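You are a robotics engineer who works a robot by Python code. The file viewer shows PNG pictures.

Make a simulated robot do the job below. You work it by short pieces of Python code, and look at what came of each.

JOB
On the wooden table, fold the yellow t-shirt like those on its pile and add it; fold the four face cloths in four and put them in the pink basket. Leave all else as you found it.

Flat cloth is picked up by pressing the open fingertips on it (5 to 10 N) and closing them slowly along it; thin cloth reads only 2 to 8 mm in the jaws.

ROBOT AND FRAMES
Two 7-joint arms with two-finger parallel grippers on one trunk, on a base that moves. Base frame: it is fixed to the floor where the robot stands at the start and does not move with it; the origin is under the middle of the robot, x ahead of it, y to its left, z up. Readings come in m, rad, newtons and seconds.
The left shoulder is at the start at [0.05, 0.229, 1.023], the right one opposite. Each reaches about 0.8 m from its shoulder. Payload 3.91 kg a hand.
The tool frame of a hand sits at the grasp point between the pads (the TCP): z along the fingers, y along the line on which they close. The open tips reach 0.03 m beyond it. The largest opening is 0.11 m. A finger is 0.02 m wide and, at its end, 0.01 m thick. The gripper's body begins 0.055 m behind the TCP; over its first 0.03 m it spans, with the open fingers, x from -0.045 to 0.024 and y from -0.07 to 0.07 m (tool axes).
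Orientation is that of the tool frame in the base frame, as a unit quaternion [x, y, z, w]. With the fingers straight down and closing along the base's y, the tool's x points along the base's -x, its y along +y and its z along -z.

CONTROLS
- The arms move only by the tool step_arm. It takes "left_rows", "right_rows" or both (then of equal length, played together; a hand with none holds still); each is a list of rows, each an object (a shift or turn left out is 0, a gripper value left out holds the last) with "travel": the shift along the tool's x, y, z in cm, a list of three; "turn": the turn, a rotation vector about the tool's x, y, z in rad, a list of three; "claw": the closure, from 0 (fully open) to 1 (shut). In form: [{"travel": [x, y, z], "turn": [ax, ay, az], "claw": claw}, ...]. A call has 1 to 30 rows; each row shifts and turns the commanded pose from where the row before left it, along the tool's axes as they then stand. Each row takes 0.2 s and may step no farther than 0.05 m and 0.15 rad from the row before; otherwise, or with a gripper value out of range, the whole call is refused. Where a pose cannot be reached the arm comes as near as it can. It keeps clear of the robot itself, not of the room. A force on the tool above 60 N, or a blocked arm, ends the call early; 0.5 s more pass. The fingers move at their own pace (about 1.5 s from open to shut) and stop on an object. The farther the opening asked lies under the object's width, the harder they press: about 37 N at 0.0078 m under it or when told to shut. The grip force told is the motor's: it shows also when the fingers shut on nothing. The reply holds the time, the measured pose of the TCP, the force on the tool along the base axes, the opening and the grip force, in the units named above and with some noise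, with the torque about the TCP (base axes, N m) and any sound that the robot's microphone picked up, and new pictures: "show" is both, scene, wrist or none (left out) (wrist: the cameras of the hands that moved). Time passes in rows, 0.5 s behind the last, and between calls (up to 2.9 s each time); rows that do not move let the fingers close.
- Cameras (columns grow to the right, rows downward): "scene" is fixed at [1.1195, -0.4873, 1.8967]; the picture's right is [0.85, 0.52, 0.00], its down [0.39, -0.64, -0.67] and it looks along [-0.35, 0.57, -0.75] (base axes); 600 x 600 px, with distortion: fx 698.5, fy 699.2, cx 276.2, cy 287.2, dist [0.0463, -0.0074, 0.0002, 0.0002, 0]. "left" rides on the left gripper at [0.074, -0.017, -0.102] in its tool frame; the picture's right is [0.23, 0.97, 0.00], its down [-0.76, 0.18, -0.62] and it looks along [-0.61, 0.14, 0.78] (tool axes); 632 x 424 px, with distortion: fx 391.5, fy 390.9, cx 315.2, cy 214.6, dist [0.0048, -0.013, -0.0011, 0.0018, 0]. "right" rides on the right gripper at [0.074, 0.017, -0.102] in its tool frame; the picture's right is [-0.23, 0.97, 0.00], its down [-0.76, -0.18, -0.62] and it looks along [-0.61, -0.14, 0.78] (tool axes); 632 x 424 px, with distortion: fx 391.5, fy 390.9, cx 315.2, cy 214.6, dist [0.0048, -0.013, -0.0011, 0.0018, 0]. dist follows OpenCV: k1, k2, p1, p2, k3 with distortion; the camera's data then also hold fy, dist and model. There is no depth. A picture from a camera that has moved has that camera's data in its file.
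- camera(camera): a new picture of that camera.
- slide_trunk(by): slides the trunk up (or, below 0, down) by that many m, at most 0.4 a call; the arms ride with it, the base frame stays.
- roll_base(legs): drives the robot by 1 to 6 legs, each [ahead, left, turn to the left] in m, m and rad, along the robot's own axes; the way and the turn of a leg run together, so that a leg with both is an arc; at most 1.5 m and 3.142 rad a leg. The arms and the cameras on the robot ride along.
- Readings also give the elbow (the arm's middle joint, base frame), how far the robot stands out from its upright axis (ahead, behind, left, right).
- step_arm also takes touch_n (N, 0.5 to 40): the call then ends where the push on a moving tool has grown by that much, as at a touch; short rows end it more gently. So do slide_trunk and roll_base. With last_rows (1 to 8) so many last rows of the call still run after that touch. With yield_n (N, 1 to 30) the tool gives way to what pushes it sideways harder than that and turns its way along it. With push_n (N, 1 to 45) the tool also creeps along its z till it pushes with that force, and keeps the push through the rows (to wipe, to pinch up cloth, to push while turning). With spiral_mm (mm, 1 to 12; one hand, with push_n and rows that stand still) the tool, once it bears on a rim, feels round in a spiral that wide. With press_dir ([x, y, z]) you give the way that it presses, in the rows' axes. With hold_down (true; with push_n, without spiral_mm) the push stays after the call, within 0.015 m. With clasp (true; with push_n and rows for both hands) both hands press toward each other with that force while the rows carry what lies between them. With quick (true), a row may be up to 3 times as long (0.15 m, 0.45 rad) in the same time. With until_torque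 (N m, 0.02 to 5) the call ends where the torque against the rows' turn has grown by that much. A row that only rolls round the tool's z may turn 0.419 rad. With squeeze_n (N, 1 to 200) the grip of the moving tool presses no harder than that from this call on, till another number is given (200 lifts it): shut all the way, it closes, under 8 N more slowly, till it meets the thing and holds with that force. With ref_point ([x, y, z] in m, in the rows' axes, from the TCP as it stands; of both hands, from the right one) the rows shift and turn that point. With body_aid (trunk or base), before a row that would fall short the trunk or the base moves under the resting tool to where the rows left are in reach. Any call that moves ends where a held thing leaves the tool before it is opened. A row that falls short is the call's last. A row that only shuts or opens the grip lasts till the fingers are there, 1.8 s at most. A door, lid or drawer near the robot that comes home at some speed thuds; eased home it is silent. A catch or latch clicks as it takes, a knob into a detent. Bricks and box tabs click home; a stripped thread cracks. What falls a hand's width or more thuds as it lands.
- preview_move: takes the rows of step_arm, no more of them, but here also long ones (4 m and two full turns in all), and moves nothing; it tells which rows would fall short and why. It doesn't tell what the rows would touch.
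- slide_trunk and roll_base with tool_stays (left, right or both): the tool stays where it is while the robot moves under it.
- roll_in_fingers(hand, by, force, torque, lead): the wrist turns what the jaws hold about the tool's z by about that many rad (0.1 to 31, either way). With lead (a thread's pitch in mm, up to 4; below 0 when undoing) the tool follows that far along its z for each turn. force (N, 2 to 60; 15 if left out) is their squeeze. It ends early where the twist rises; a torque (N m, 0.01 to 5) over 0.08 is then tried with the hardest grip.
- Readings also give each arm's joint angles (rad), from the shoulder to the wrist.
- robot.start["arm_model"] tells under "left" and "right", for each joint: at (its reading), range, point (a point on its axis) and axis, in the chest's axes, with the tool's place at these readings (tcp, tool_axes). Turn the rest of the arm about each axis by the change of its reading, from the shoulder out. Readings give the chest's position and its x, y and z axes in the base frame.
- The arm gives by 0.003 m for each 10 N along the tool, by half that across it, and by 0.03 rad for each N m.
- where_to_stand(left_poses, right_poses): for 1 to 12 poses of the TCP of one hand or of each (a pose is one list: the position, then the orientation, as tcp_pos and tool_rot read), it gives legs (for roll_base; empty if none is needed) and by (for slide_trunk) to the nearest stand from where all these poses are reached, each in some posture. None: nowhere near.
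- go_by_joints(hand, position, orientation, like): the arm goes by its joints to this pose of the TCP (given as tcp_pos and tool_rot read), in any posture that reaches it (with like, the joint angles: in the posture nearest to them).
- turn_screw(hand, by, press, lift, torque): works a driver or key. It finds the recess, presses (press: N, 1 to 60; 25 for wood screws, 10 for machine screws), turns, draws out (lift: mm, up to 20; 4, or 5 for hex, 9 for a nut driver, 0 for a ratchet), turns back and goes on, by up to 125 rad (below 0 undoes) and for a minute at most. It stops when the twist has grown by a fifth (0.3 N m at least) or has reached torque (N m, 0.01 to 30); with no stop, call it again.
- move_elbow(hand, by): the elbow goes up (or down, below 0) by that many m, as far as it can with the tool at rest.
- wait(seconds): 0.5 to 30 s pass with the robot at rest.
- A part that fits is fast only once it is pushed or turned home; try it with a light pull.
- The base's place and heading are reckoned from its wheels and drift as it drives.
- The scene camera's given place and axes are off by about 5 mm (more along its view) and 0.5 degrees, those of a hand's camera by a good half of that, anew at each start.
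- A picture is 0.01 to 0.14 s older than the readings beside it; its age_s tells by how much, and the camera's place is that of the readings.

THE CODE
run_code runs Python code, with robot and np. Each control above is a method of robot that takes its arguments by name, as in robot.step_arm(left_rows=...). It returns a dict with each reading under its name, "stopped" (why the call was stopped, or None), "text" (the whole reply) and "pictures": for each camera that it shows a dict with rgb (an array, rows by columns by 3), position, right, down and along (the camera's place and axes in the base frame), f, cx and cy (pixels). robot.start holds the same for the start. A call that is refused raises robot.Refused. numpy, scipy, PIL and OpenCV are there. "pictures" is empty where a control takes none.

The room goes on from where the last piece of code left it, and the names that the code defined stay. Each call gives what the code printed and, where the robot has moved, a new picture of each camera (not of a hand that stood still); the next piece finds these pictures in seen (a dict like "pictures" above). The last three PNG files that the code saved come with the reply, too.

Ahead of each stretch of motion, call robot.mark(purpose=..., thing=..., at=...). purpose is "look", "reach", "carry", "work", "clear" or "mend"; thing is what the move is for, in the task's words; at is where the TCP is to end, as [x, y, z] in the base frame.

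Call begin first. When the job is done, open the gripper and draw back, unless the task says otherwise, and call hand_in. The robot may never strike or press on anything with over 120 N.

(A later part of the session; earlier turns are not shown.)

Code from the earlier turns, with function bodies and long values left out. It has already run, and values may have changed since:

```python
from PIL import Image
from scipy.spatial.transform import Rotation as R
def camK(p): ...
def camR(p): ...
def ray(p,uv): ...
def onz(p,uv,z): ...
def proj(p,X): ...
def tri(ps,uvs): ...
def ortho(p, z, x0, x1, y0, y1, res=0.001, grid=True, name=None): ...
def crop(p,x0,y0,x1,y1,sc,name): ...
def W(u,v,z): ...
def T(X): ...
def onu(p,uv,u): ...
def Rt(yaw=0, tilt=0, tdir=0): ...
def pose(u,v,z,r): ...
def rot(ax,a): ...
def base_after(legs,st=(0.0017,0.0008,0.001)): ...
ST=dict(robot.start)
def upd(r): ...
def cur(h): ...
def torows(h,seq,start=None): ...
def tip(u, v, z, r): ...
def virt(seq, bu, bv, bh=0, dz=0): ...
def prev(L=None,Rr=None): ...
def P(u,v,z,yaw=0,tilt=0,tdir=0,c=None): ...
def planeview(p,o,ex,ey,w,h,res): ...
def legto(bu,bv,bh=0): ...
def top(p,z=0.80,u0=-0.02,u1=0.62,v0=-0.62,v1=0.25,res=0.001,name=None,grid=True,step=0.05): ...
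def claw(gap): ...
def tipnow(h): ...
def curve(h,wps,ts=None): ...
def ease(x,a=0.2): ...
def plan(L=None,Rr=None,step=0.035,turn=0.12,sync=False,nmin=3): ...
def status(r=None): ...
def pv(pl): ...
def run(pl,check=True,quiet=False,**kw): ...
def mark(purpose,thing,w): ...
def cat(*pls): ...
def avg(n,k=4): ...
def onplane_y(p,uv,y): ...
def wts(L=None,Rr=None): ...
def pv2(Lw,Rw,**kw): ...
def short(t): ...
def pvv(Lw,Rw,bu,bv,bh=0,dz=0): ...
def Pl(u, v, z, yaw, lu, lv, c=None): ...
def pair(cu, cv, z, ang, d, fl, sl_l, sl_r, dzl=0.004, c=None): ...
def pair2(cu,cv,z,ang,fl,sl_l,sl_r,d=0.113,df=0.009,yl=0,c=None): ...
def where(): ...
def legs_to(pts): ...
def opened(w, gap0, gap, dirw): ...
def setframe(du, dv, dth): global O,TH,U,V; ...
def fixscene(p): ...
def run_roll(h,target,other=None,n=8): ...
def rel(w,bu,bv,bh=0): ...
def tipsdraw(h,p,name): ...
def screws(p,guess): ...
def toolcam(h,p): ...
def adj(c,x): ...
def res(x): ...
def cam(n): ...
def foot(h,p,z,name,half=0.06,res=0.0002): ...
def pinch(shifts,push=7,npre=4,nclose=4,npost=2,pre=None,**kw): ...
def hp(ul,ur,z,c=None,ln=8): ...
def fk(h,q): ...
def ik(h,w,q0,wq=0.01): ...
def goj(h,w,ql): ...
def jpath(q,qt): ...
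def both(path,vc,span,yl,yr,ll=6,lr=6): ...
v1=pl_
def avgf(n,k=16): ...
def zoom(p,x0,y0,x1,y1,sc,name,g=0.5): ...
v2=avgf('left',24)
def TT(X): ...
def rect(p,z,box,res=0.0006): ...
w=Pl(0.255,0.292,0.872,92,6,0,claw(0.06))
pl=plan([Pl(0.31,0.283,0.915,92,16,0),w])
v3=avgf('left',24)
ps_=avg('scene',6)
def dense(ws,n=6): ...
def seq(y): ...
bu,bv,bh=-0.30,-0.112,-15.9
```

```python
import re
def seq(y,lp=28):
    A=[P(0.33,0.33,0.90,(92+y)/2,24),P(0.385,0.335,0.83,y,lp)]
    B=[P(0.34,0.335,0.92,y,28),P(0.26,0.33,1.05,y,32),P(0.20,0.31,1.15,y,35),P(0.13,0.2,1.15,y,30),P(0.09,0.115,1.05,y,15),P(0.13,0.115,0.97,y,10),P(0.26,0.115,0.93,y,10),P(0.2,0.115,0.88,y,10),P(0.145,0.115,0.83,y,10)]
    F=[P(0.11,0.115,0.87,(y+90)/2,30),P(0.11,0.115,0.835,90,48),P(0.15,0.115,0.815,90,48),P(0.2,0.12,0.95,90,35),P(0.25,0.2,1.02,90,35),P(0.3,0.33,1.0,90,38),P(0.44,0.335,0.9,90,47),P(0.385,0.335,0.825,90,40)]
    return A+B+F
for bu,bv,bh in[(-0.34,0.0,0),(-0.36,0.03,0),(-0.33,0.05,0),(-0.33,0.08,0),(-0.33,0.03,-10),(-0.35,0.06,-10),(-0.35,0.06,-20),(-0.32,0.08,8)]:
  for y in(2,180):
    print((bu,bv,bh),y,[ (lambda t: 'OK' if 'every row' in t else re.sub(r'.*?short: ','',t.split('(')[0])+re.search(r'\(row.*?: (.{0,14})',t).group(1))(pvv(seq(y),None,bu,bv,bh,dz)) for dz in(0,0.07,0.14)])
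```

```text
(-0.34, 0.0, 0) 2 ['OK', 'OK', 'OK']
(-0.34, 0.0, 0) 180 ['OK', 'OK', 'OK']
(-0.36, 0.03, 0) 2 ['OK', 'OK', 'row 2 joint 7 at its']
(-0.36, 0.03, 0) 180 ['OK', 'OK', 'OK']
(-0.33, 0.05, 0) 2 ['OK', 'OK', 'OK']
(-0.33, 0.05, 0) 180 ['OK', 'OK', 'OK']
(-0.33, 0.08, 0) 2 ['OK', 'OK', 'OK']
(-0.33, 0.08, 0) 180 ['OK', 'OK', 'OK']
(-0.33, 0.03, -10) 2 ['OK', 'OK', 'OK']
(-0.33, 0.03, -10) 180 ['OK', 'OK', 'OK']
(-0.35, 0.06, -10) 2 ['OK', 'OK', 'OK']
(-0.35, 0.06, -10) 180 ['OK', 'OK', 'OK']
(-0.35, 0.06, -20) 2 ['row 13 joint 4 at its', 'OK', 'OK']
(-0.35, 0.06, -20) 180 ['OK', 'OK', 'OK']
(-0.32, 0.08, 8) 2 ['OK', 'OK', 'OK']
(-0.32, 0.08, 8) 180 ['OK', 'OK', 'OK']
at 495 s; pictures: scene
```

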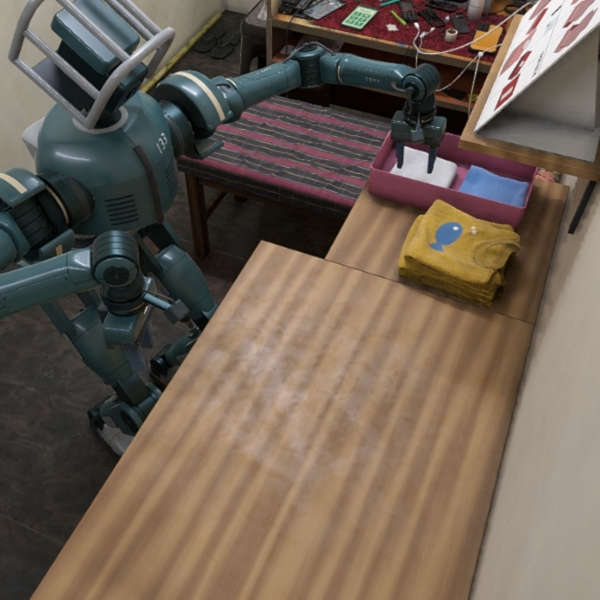

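```python
w=P(0.345,0.335,0.905,40,25,0,claw(0.048))
pl=plan([P(0.285,0.31,0.897,75,14),w]);print(pv(pl)[:100])
mark('mend','blue face cloth',w);run(pl)
r=upd(robot.roll_base(legs=legs_to([(-0.33,0.03,-4)]),tool_stays='left'));status(r);print(where())
```

```text
every row is in reach
left tip [0.3454 0.3349 0.9049] F [-0.4, -0.2, 0.3] gap 0.049 grip 0.0 q [1.27, 1.37, -0.91, 1.29, -1.8, 1.48, -2.3] elb [-0.03  0.36  1.01]
right tip [ 0.0246 -0.483   0.9747] F [0.4, 0.3, 0.3] gap 0.0346 grip 0.0 q [2.11, 1.0, -1.67, 1.87, -1.22, 1.78, 0.36] elb [-0.23 -0.63  1.11]
t 497.7 stopped: None
  > left joints allow a turn about the tool's z of: [0.698, -5.236]
  > stops so far: 1
left tip [0.347  0.3288 0.9055] F [-0.4, -0.1, 0.3] gap 0.049 grip 0.0 q [1.45, 0.75, -1.04, 1.18, -2.02, 1.54, -2.05] elb [-0.01  0.43  1.  ]
right tip [ 0.0636 -0.2713  0.9749] F [0.3, 0.3, 0.4] gap 0.0346 grip 0.1 q [2.11, 1.01, -1.68, 1.87, -1.23, 1.78, 0.36] elb [-0.16 -0.47  1.11]
t 501.3 stopped: None
  > stops so far: 1
(array([-0.33 ,  0.024]), -4.5)
at 501 s; pictures: scene, right, left
```

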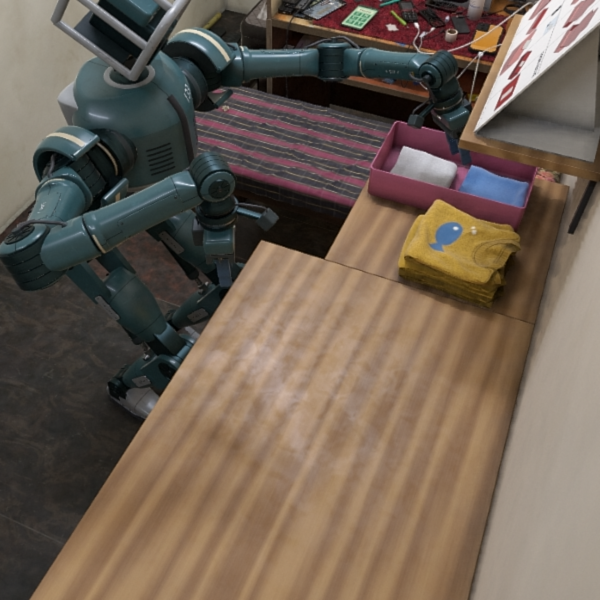

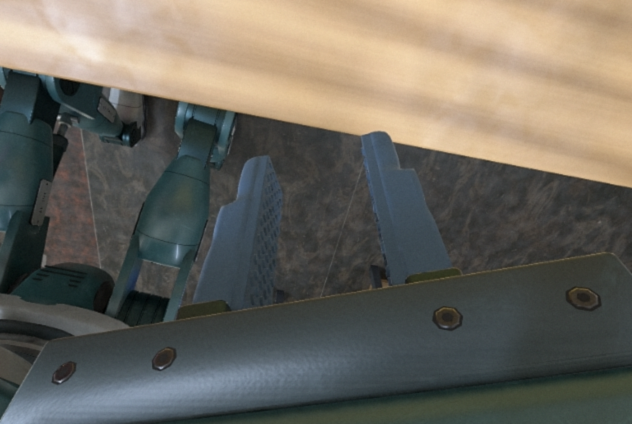

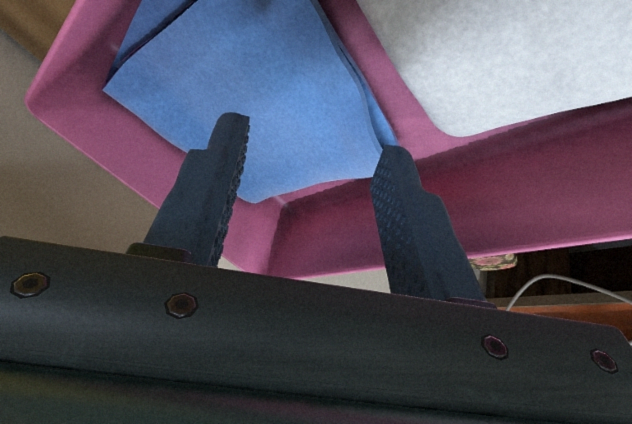

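```python
v4=avgf('left',12)
top(v4,z=0.826,u0=0.28,u1=0.55,v0=0.21,v1=0.46,res=0.0003,name='a.png',step=0.02)
zoom(v4,60,0,460,220,3,'b.png',0.7)
for px in [(27,104),(268,277)]: print(TT(onz(v4,np.array([px],float),0.884)[0]))
```

```text
[0.5209 0.2392 0.884 ]
[0.4957 0.4339 0.884 ]
at 501 s; pictures: a.png, b.png
```

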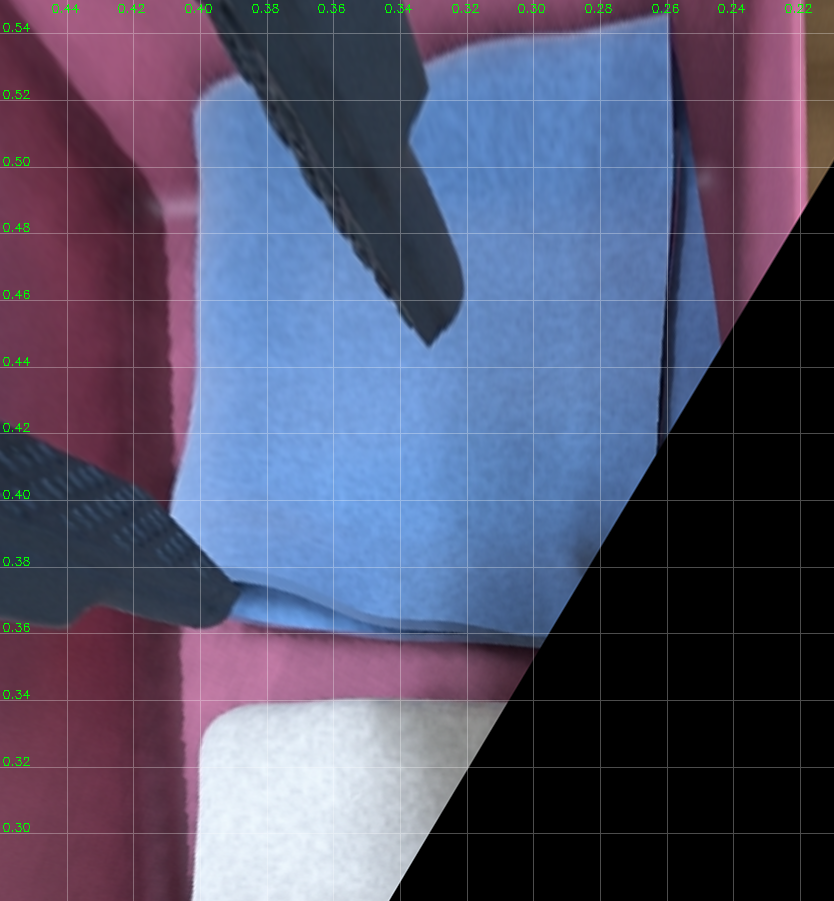

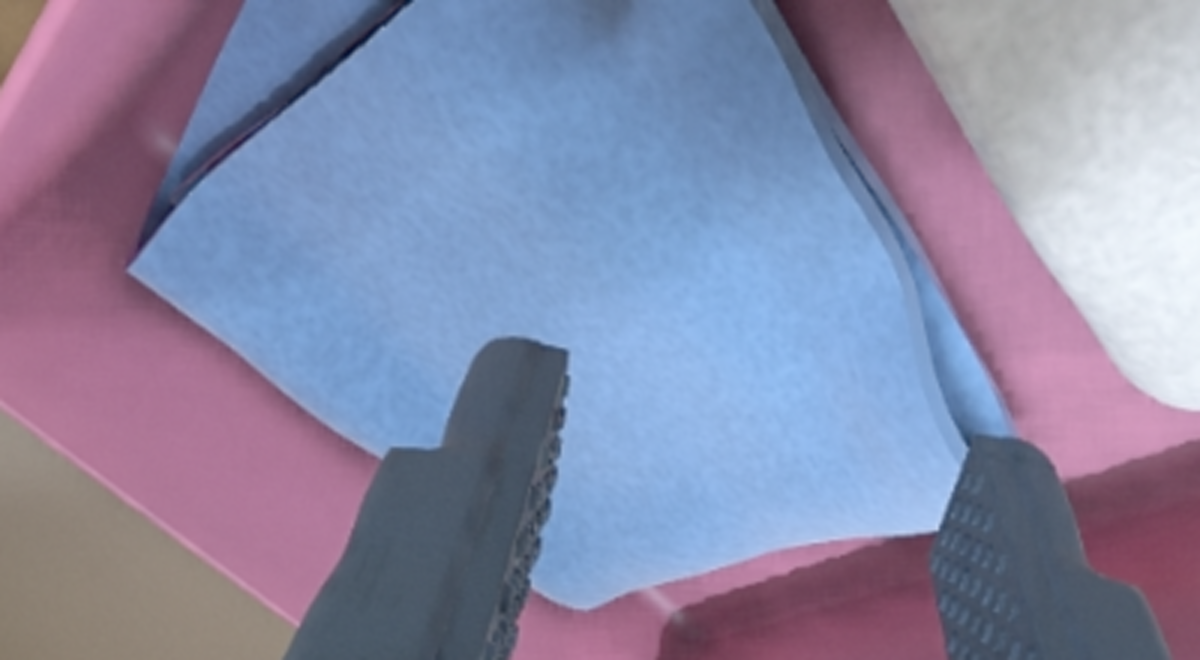

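```python
w=P(0.383,0.328,0.824,0,18,0,claw(0.048))
pl=plan([P(0.372,0.328,0.862,8,21),w]);print(pv(pl)[:200])
mark('mend','blue face cloth',w);run(pl)
p=avg('left',4);foot('left',p,0.82,'a.png',half=0.08)
```

```text
every row is in reach
left tip [0.3826 0.3282 0.8241] F [-0.5, -0.3, 1.1] gap 0.0461 grip 0.4 q [1.44, 0.55, -1.16, 0.74, -1.96, 1.41, -2.93] elb [0.02 0.37 1.  ]
right tip [ 0.0635 -0.2711  0.9749] F [0.4, 0.2, 0.4] gap 0.0346 grip 0.1 q [2.11, 1.01, -1.68, 1.88, -1.23, 1.78, 0.36] elb [-0.16 -0.47  1.11]
t 503.4 stopped: None
  > left joints allow a turn about the tool's z of: [0.0, -6.109]
  > stops so far: 1
at 503 s; pictures: scene, left, a.png
```

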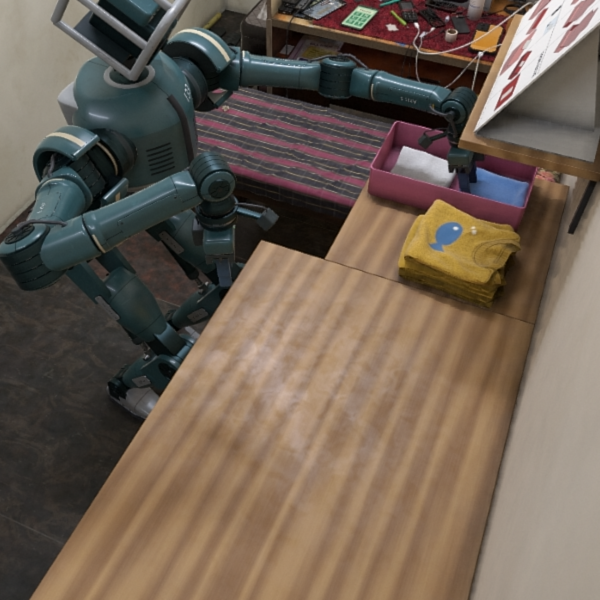

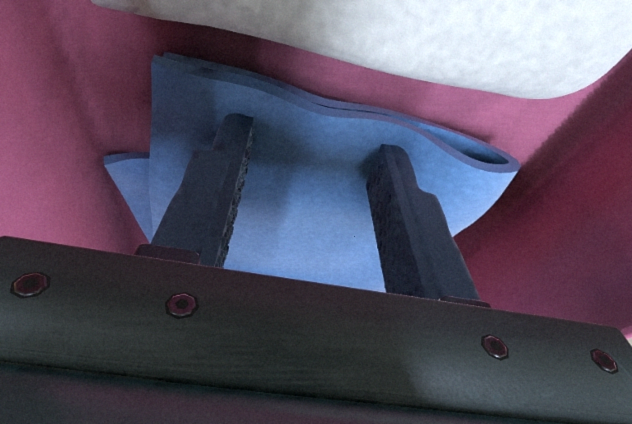

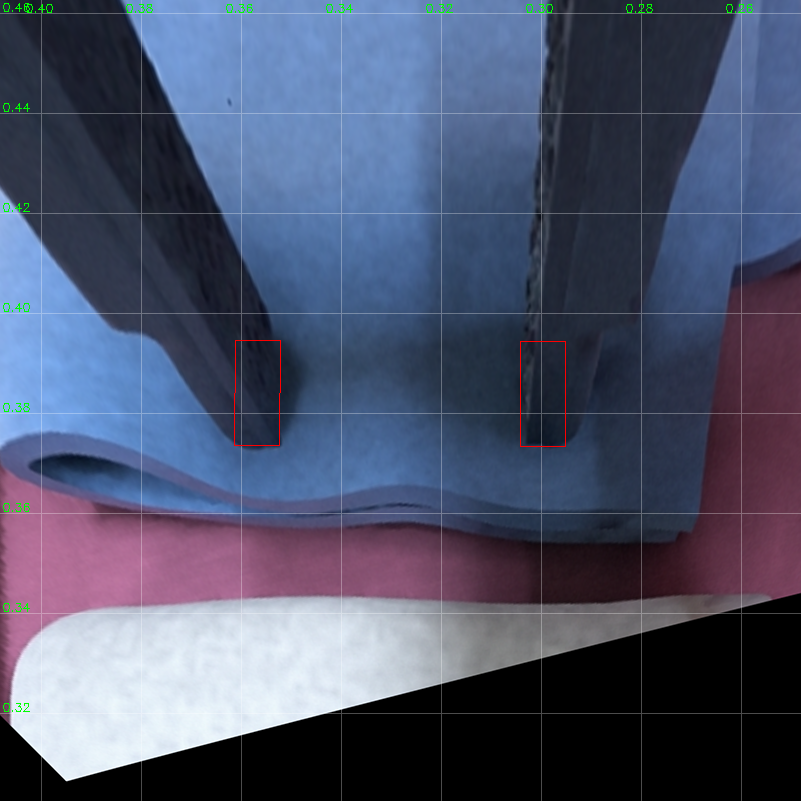

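```python
r=pinch({'left':(0,0)},push=8,npre=4,nclose=7,npost=3)
```

```text
left tip [0.3856 0.3282 0.8195] F [-0.3, 0.6, 8.1] gap 0.0118 grip 27.3 q [1.44, 0.54, -1.16, 0.72, -1.97, 1.39, -2.94] elb [0.02 0.37 0.99]
right tip [ 0.0629 -0.2714  0.9751] F [0.4, 0.1, 0.5] gap 0.0346 grip 0.0 q [2.11, 1.01, -1.68, 1.87, -1.22, 1.78, 0.36] elb [-0.16 -0.47  1.11]
t 508.2 stopped: None
  > left joints allow a turn about the tool's z of: [0.0, -6.109]
  > stops so far: 1
at 508 s; pictures: scene, left
```

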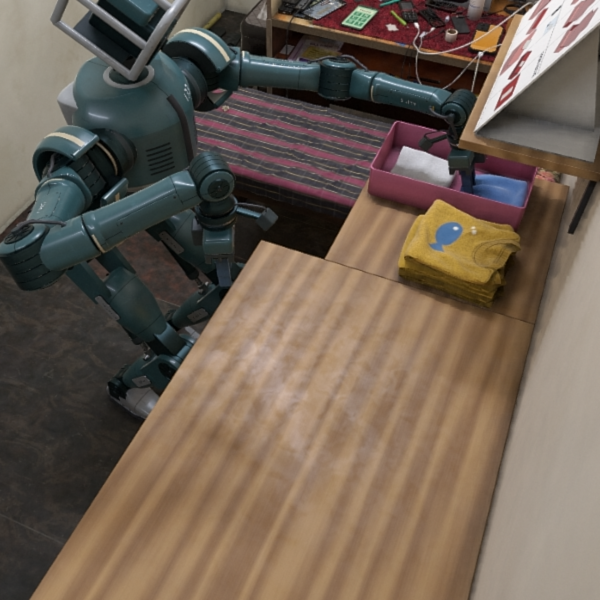

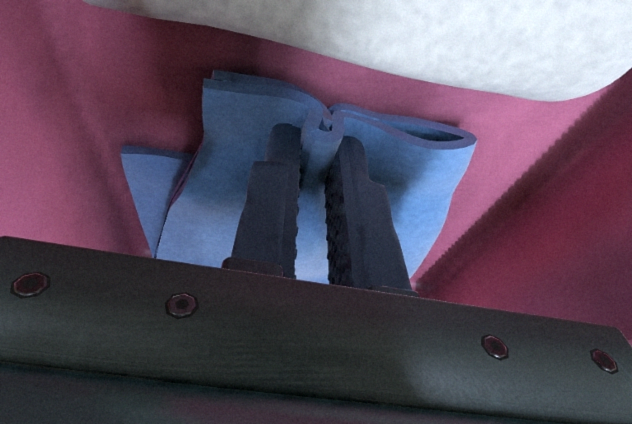

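```python
ws=[P(0.375,0.328,0.89,1,20),P(0.345,0.328,1.0,2,27),P(0.305,0.325,1.095,2,31),P(0.235,0.29,1.16,2,33),P(0.14,0.18,1.155,1,28),P(0.08,0.118,1.09,0,20),P(0.075,0.115,1.0,0,14)]
pl=plan(ws,step=0.03);print(len(pl['left']),pv(pl)[:200])
mark('mend','blue face cloth',ws[-1]);run(pl)
ps_=avg('scene',4);crop(ps_,220,40,520,320,3.5,'a.png')
```

```text
36 every row is in reach
left tip [0.077  0.1143 0.9967] F [-0.1, -0.2, 0.1] gap 0.0114 grip 26.1 q [2.2, 0.65, -1.65, 1.98, -1.22, 1.62, -1.75] elb [-0.04  0.4   1.17]
right tip [ 0.0636 -0.2708  0.975 ] F [0.5, 0.2, 0.6] gap 0.0346 grip 0.0 q [2.11, 1.01, -1.68, 1.87, -1.22, 1.78, 0.36] elb [-0.16 -0.47  1.11]
t 516.3 stopped: None
  > left joints allow a turn about the tool's z of: [1.222, -5.236]
  > stops so far: 1
at 517 s; pictures: scene, left, a.png
```

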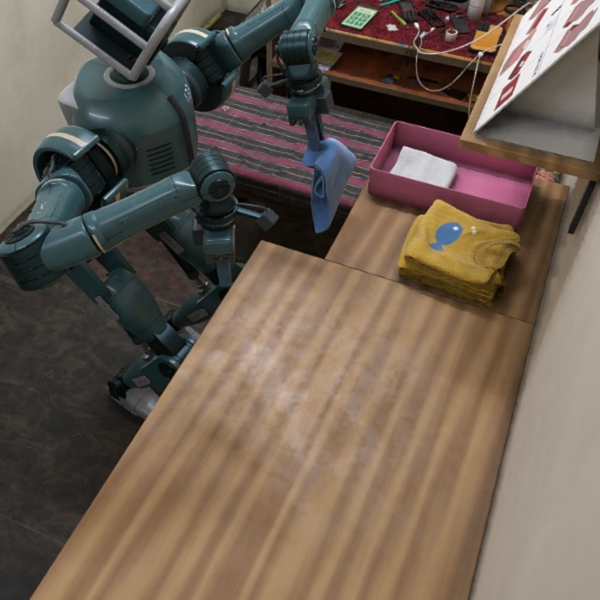

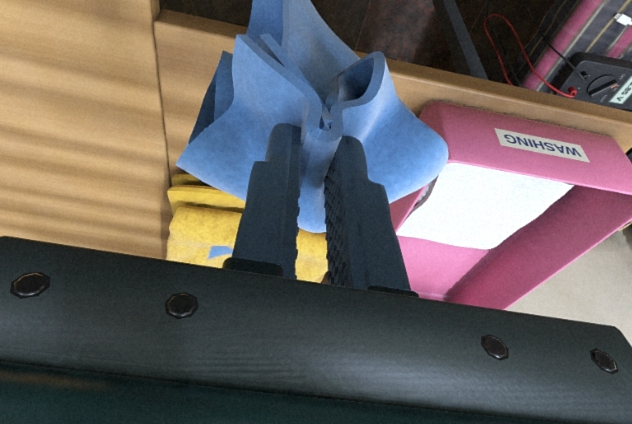

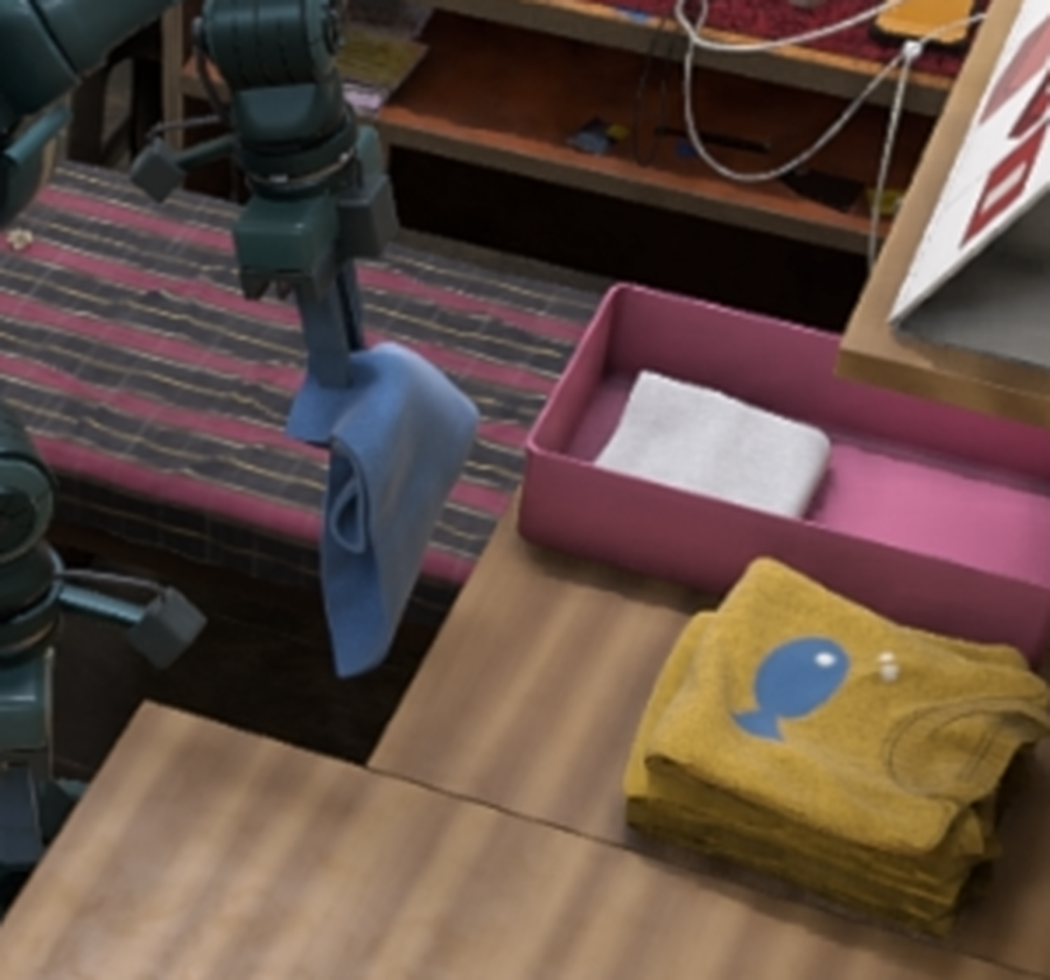

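```python
ps_=avgf('scene',24);zoom(ps_,285,125,375,245,10,'a.png',0.7)
p=avgf('left',8);zoom(p,160,0,470,240,4,'b.png',0.8)
```

```text
at 518 s; pictures: a.png, b.png
```

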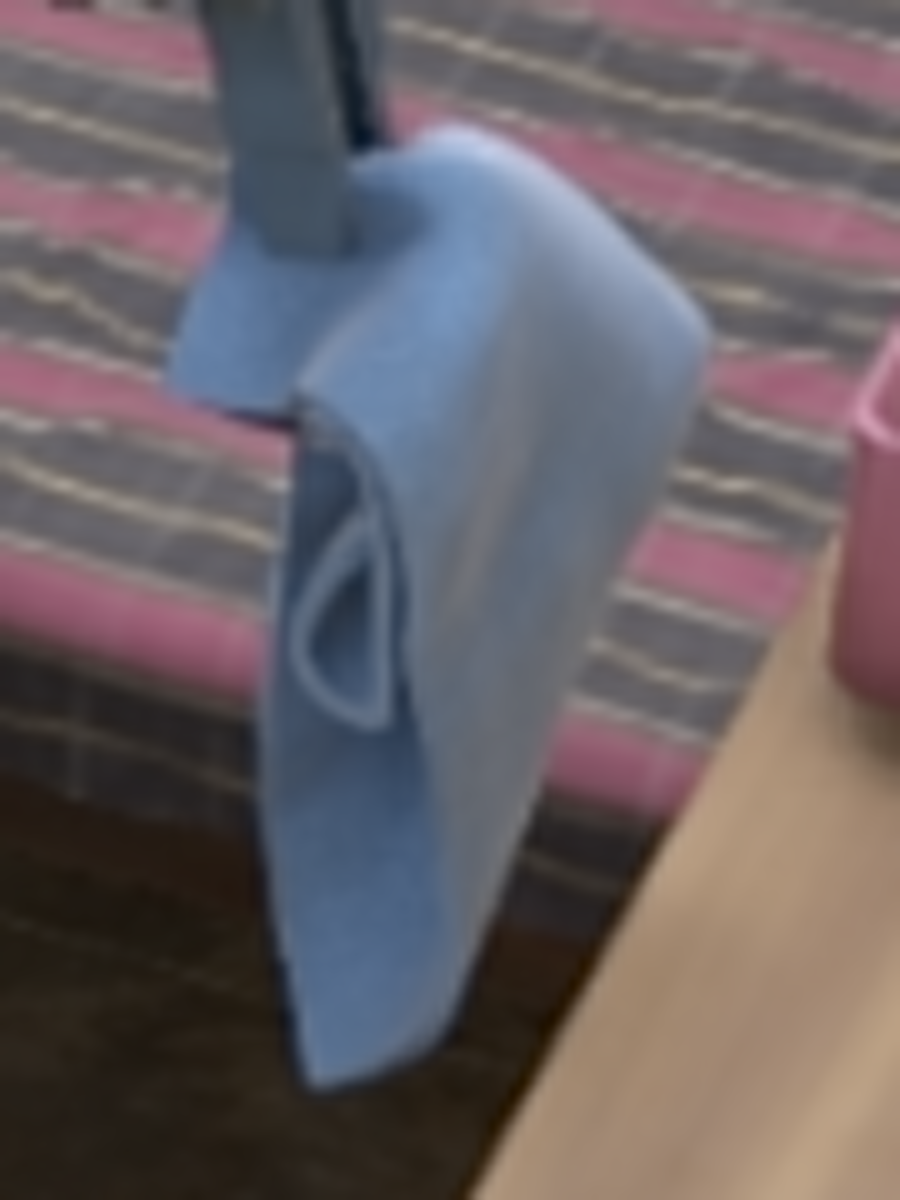

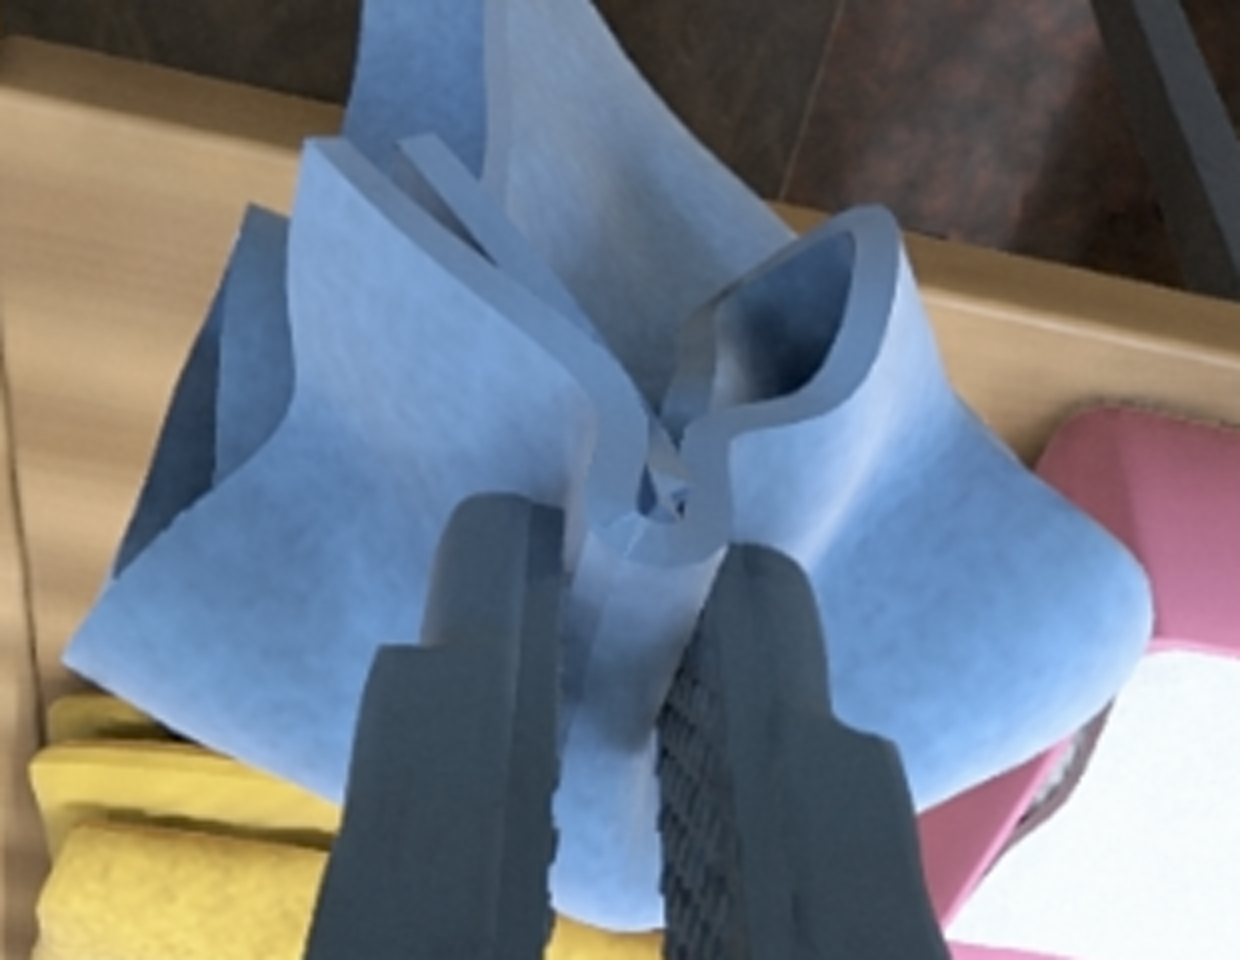

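```python
for ws in ([Pl(0.07,-0.2,0.96,-205,0,18),Pl(0.09,-0.11,0.93,-270,0,40,claw(0.1))],[Pl(0.07,-0.2,0.96,-205,0,18),Pl(0.07,-0.11,0.93,-262,5,42,claw(0.1))]):
    pl=plan(None,ws,step=0.04,turn=0.14);print(len(pl['right']),pv(pl)[:300])
```

```text
20 every row is in reach
19 every row is in reach
at 518 s; pictures: scene
```

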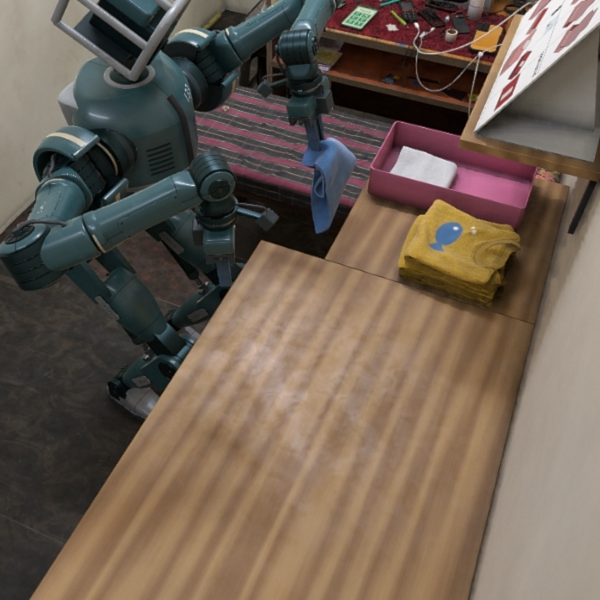

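```python
ws=[Pl(0.075,-0.2,0.95,-205,0,18),Pl(0.10,-0.10,0.91,-268,2,42,claw(0.1))]
pl=plan(None,ws,step=0.04,turn=0.14)
mark('look','blue face cloth',ws[-1]);run(pl)
pr_=avgf('right',8);zoom(pr_,100,0,540,300,3,'a.png',0.8)
```

```text
left tip [0.0771 0.1142 0.9968] F [-0.2, 0.1, -0.2] gap 0.0114 grip 25.3 q [2.2, 0.66, -1.65, 1.98, -1.22, 1.62, -1.75] elb [-0.04  0.4   1.17]
right tip [ 0.1    -0.1004  0.9098] F [0.3, 0.2, 1.1] gap 0.0986 grip 0.0 q [1.91, 0.92, -1.83, 1.87, -0.84, 0.98, 2.21] elb [-0.12 -0.46  1.08]
t 521.9 stopped: None
  > right joints allow a turn about the tool's z of: [1.222, -5.411]
  > stops so far: 1
at 522 s; pictures: scene, right, a.png
```

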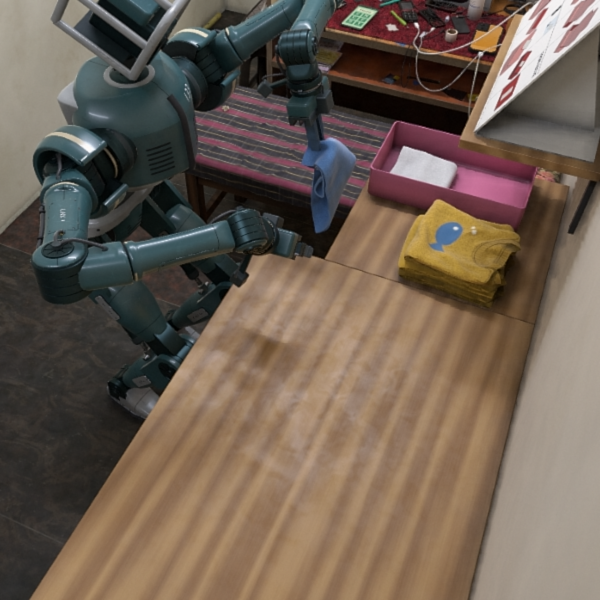

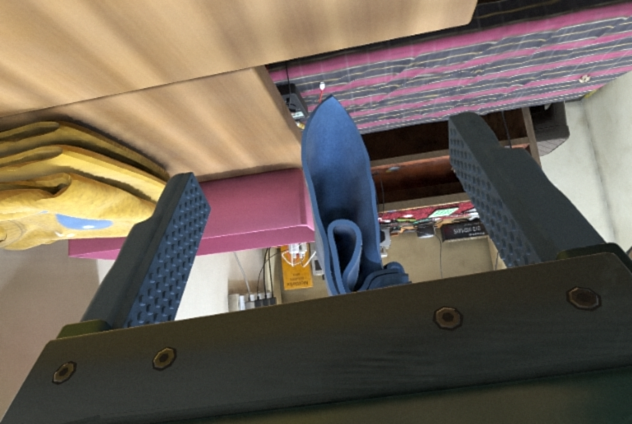

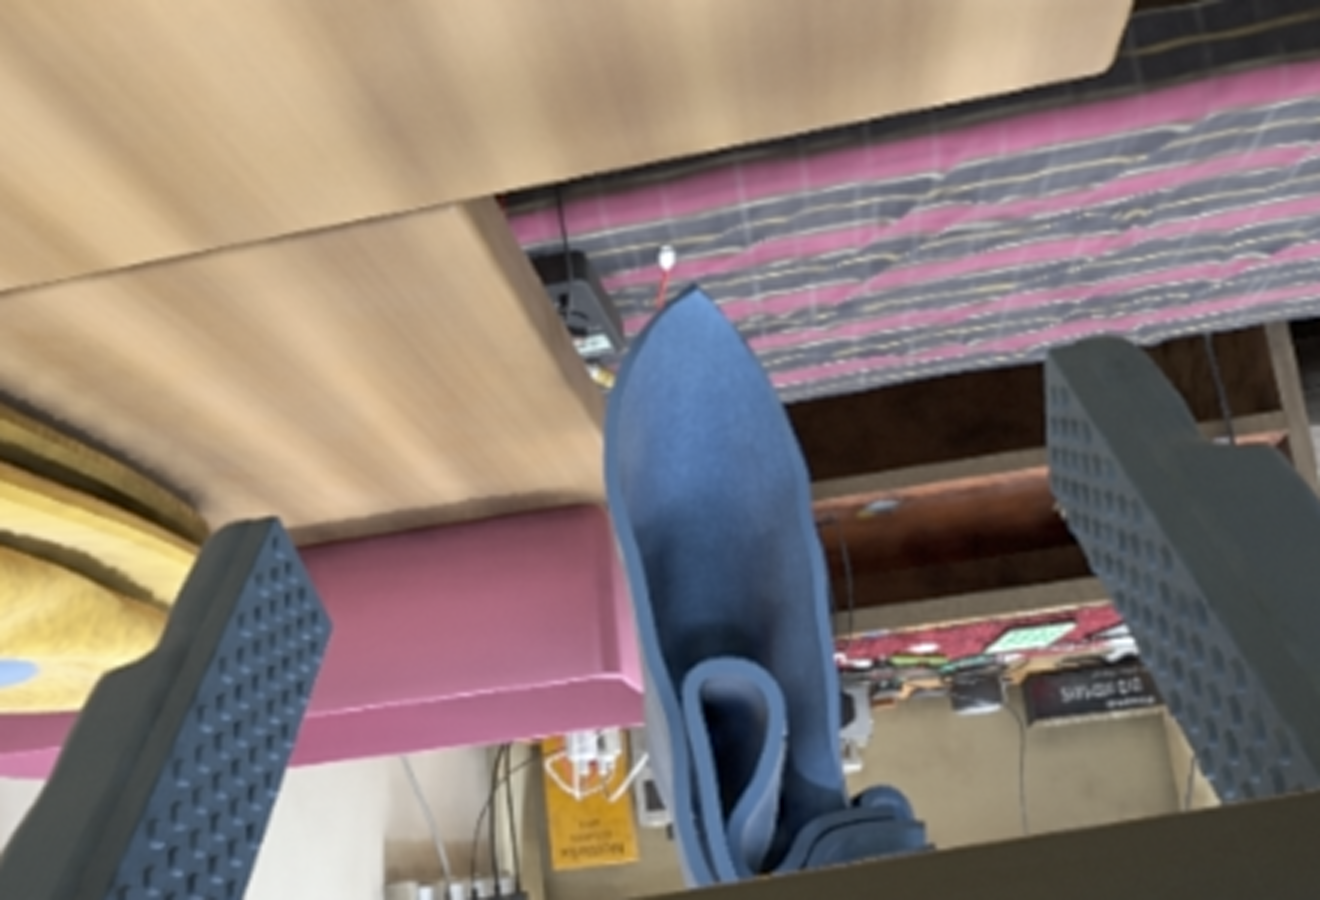

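```python
ws=[P(0.125,0.118,0.958,0,12),P(0.235,0.12,0.94,0,12)]
pl=plan(ws,step=0.02);print(len(pl['left']),pv(pl)[:200])
mark('mend','blue face cloth',ws[-1]);run(pl)
def rside(name,k=6,box=(0,0,632,330),sc=2.2,g=0.8):
    p=avgf('right',k);q=dict(p);zoom(p,*box,sc,name,g);Image.open(name).rotate(180).save(name);return p
pr_=rside('a.png');ps_=avgf('scene',8);zoom(ps_,290,130,470,300,5,'b.png',0.8)
```

```text
12 every row is in reach
left tip [0.2353 0.1193 0.94  ] F [0.1, -0.1, -0.3] gap 0.0114 grip 25.8 q [1.97, 0.5, -1.75, 1.43, -1.4, 1.52, -2.16] elb [0.01 0.36 1.13]
right tip [ 0.0999 -0.1003  0.9099] F [0.1, 0.2, 1.0] gap 0.0986 grip 0.2 q [1.91, 0.92, -1.83, 1.87, -0.85, 0.98, 2.21] elb [-0.12 -0.46  1.08]
t 524.8 stopped: None
  > left joints allow a turn about the tool's z of: [0.698, -5.411]
  > stops so far: 1
at 525 s; pictures: scene, left, a.png, b.png
```

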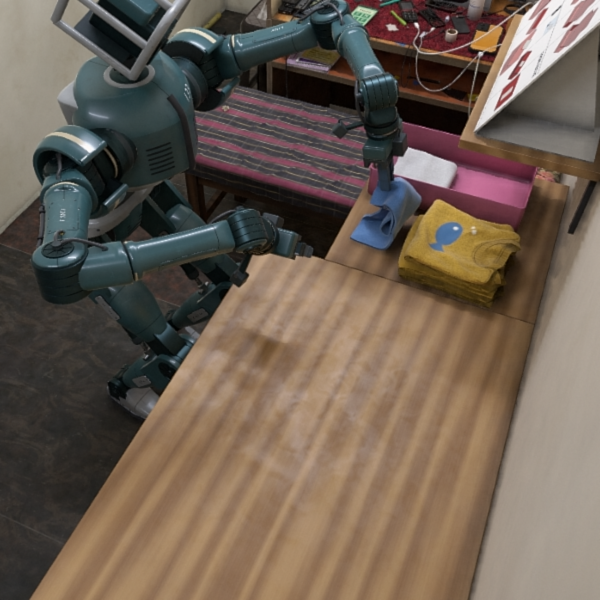

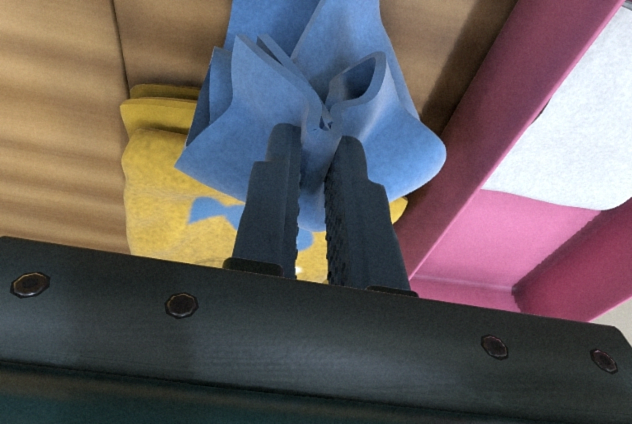

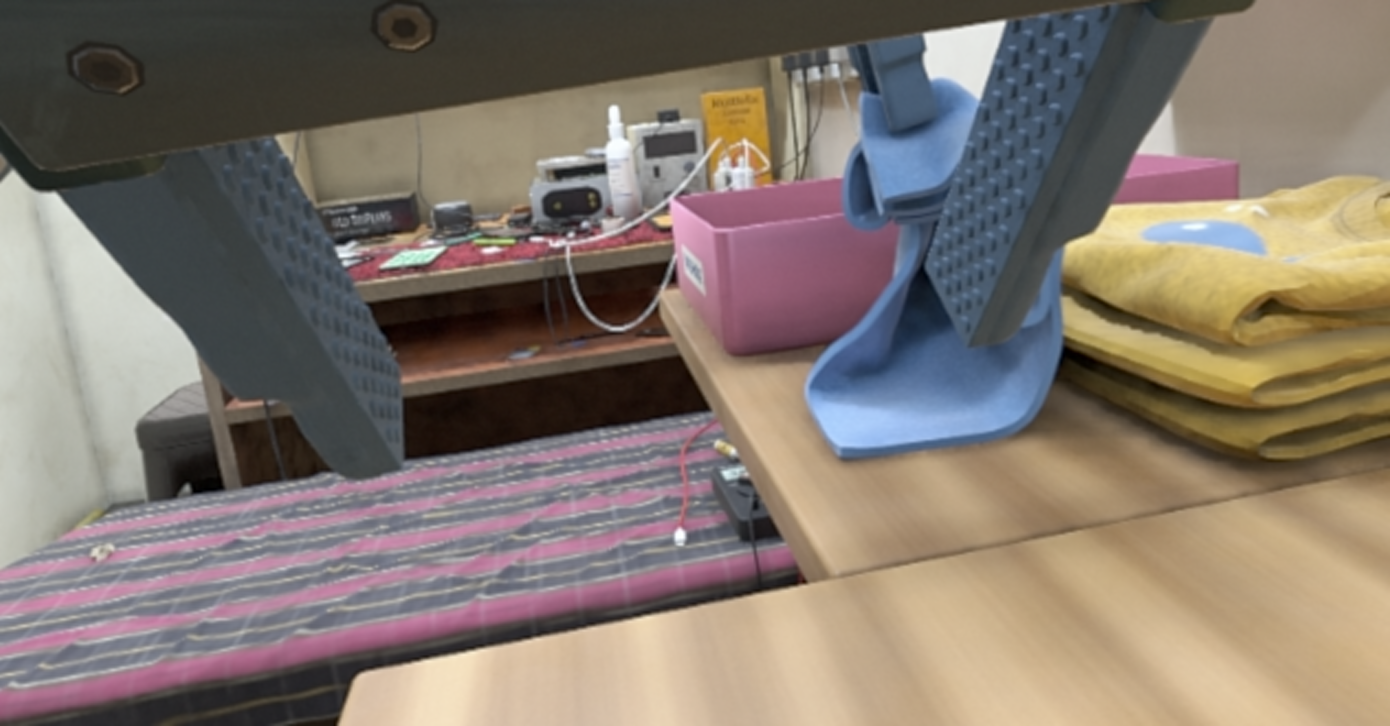

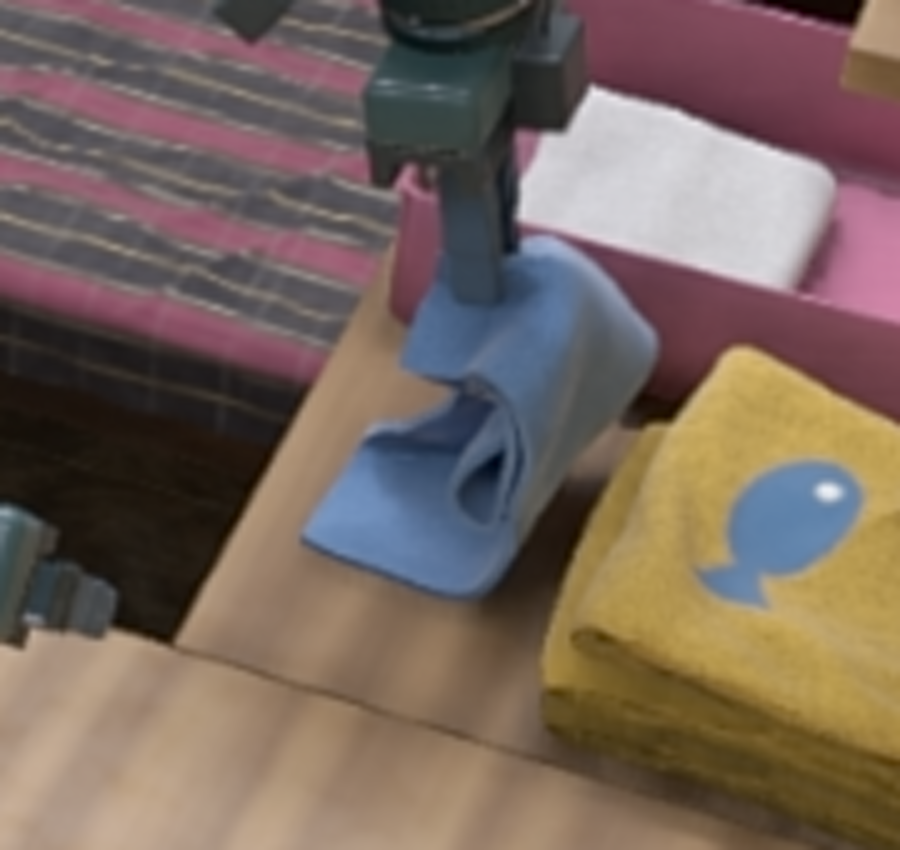

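```python
def rpx(x,y,box=(0,0,632,330),sc=2.2):
    Wd=round((box[2]-box[0])*sc);Hd=round((box[3]-box[1])*sc);return np.array([box[0]+(Wd-1-x+0.5)/sc-0.5,box[1]+(Hd-1-y+0.5)/sc-0.5])
def spx(x,y,x0,y0,sc): return np.array([x0+(x+0.5)/sc-0.5,y0+(y+0.5)/sc-0.5])
for nm,a,b in[('corner4',rpx(840,452),spx(303,540,290,130,5)),('top corner',rpx(880,203),spx(402,368,290,130,5))]:
    X,e=tri([pr_,ps_],[a,b]);print(nm,TT(X),e)
X,e=tri([pr_,ps_],[np.array([100+695/3,287/3]),spx(318,1088,285,125,10)]);print('corner before',TT(X),e)
print('corner on table',TT(onz(pr_,rpx(840,452)[None],0.806)[0]),'edge',TT(onz(pr_,rpx(832,574)[None],0.802)[0]),TT(onz(pr_,rpx(690,330)[None],0.802)[0]))
top(ps_,z=0.806,u0=0.08,u1=0.36,v0=-0.02,v1=0.30,res=0.0004,name='a.png')
```

```text
corner4 [0.1801 0.0813 0.804 ] [array([0.8, 0.7]), array([0.2, 0.4])]
top corner [0.2113 0.0955 0.905 ] [array([0.9, 0.6]), array([0.3, 0.4])]
corner before [0.1013 0.0755 0.7931] [array([-0.1, -0. ]), array([ 0., -0.])]
corner on table [0.179  0.0752 0.806 ] edge [ 0.1494 -0.0045  0.802 ] [0.1519 0.3164 0.802 ]
at 525 s; pictures: a.png
```

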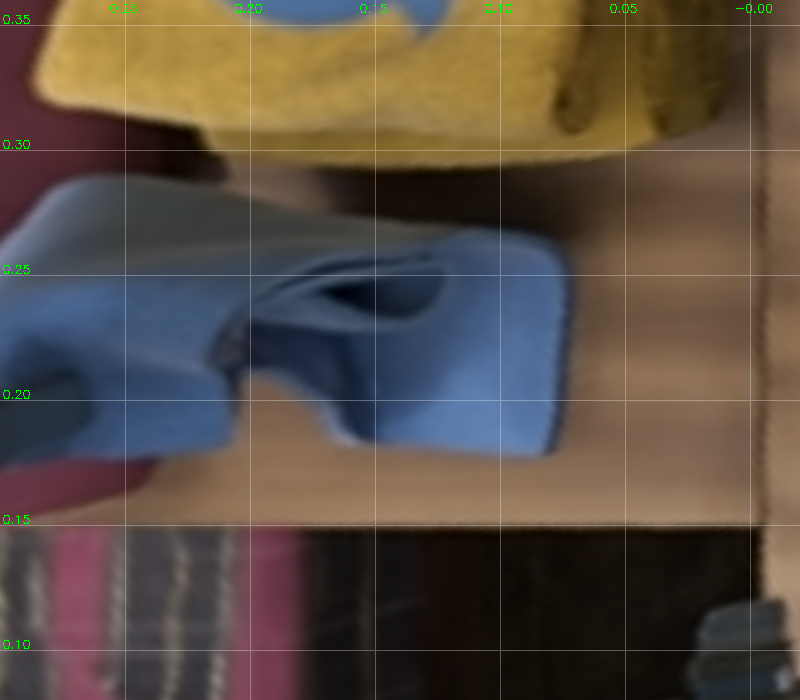

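```python
ws=[P(0.19,0.115,0.995,0,14),P(0.125,0.11,1.018,0,16),P(0.085,0.106,0.985,0,14),P(0.11,0.105,0.952,0,12),P(0.172,0.105,0.94,0,12)]
pl=plan(ws,step=0.025);print(len(pl['left']),pv(pl)[:200])
mark('mend','blue face cloth',ws[-1]);run(pl)
pr_=rside('a.png');ps_=avgf('scene',8);zoom(ps_,290,130,470,300,5,'b.png',0.8)
```

```text
18 every row is in reach
left tip [0.171  0.1051 0.9401] F [-0.5, 0.0, -0.2] gap 0.0114 grip 25.7 q [2.03, 0.55, -1.75, 1.69, -1.37, 1.52, -1.96] elb [-0.    0.37  1.14]
right tip [ 0.0998 -0.1004  0.9098] F [0.3, 0.1, 0.9] gap 0.0986 grip 0.0 q [1.91, 0.92, -1.83, 1.87, -0.85, 0.98, 2.21] elb [-0.12 -0.46  1.08]
t 529.5 stopped: None
  > left joints allow a turn about the tool's z of: [1.047, -5.236]
  > stops so far: 1
at 529 s; pictures: scene, left, a.png, b.png
```

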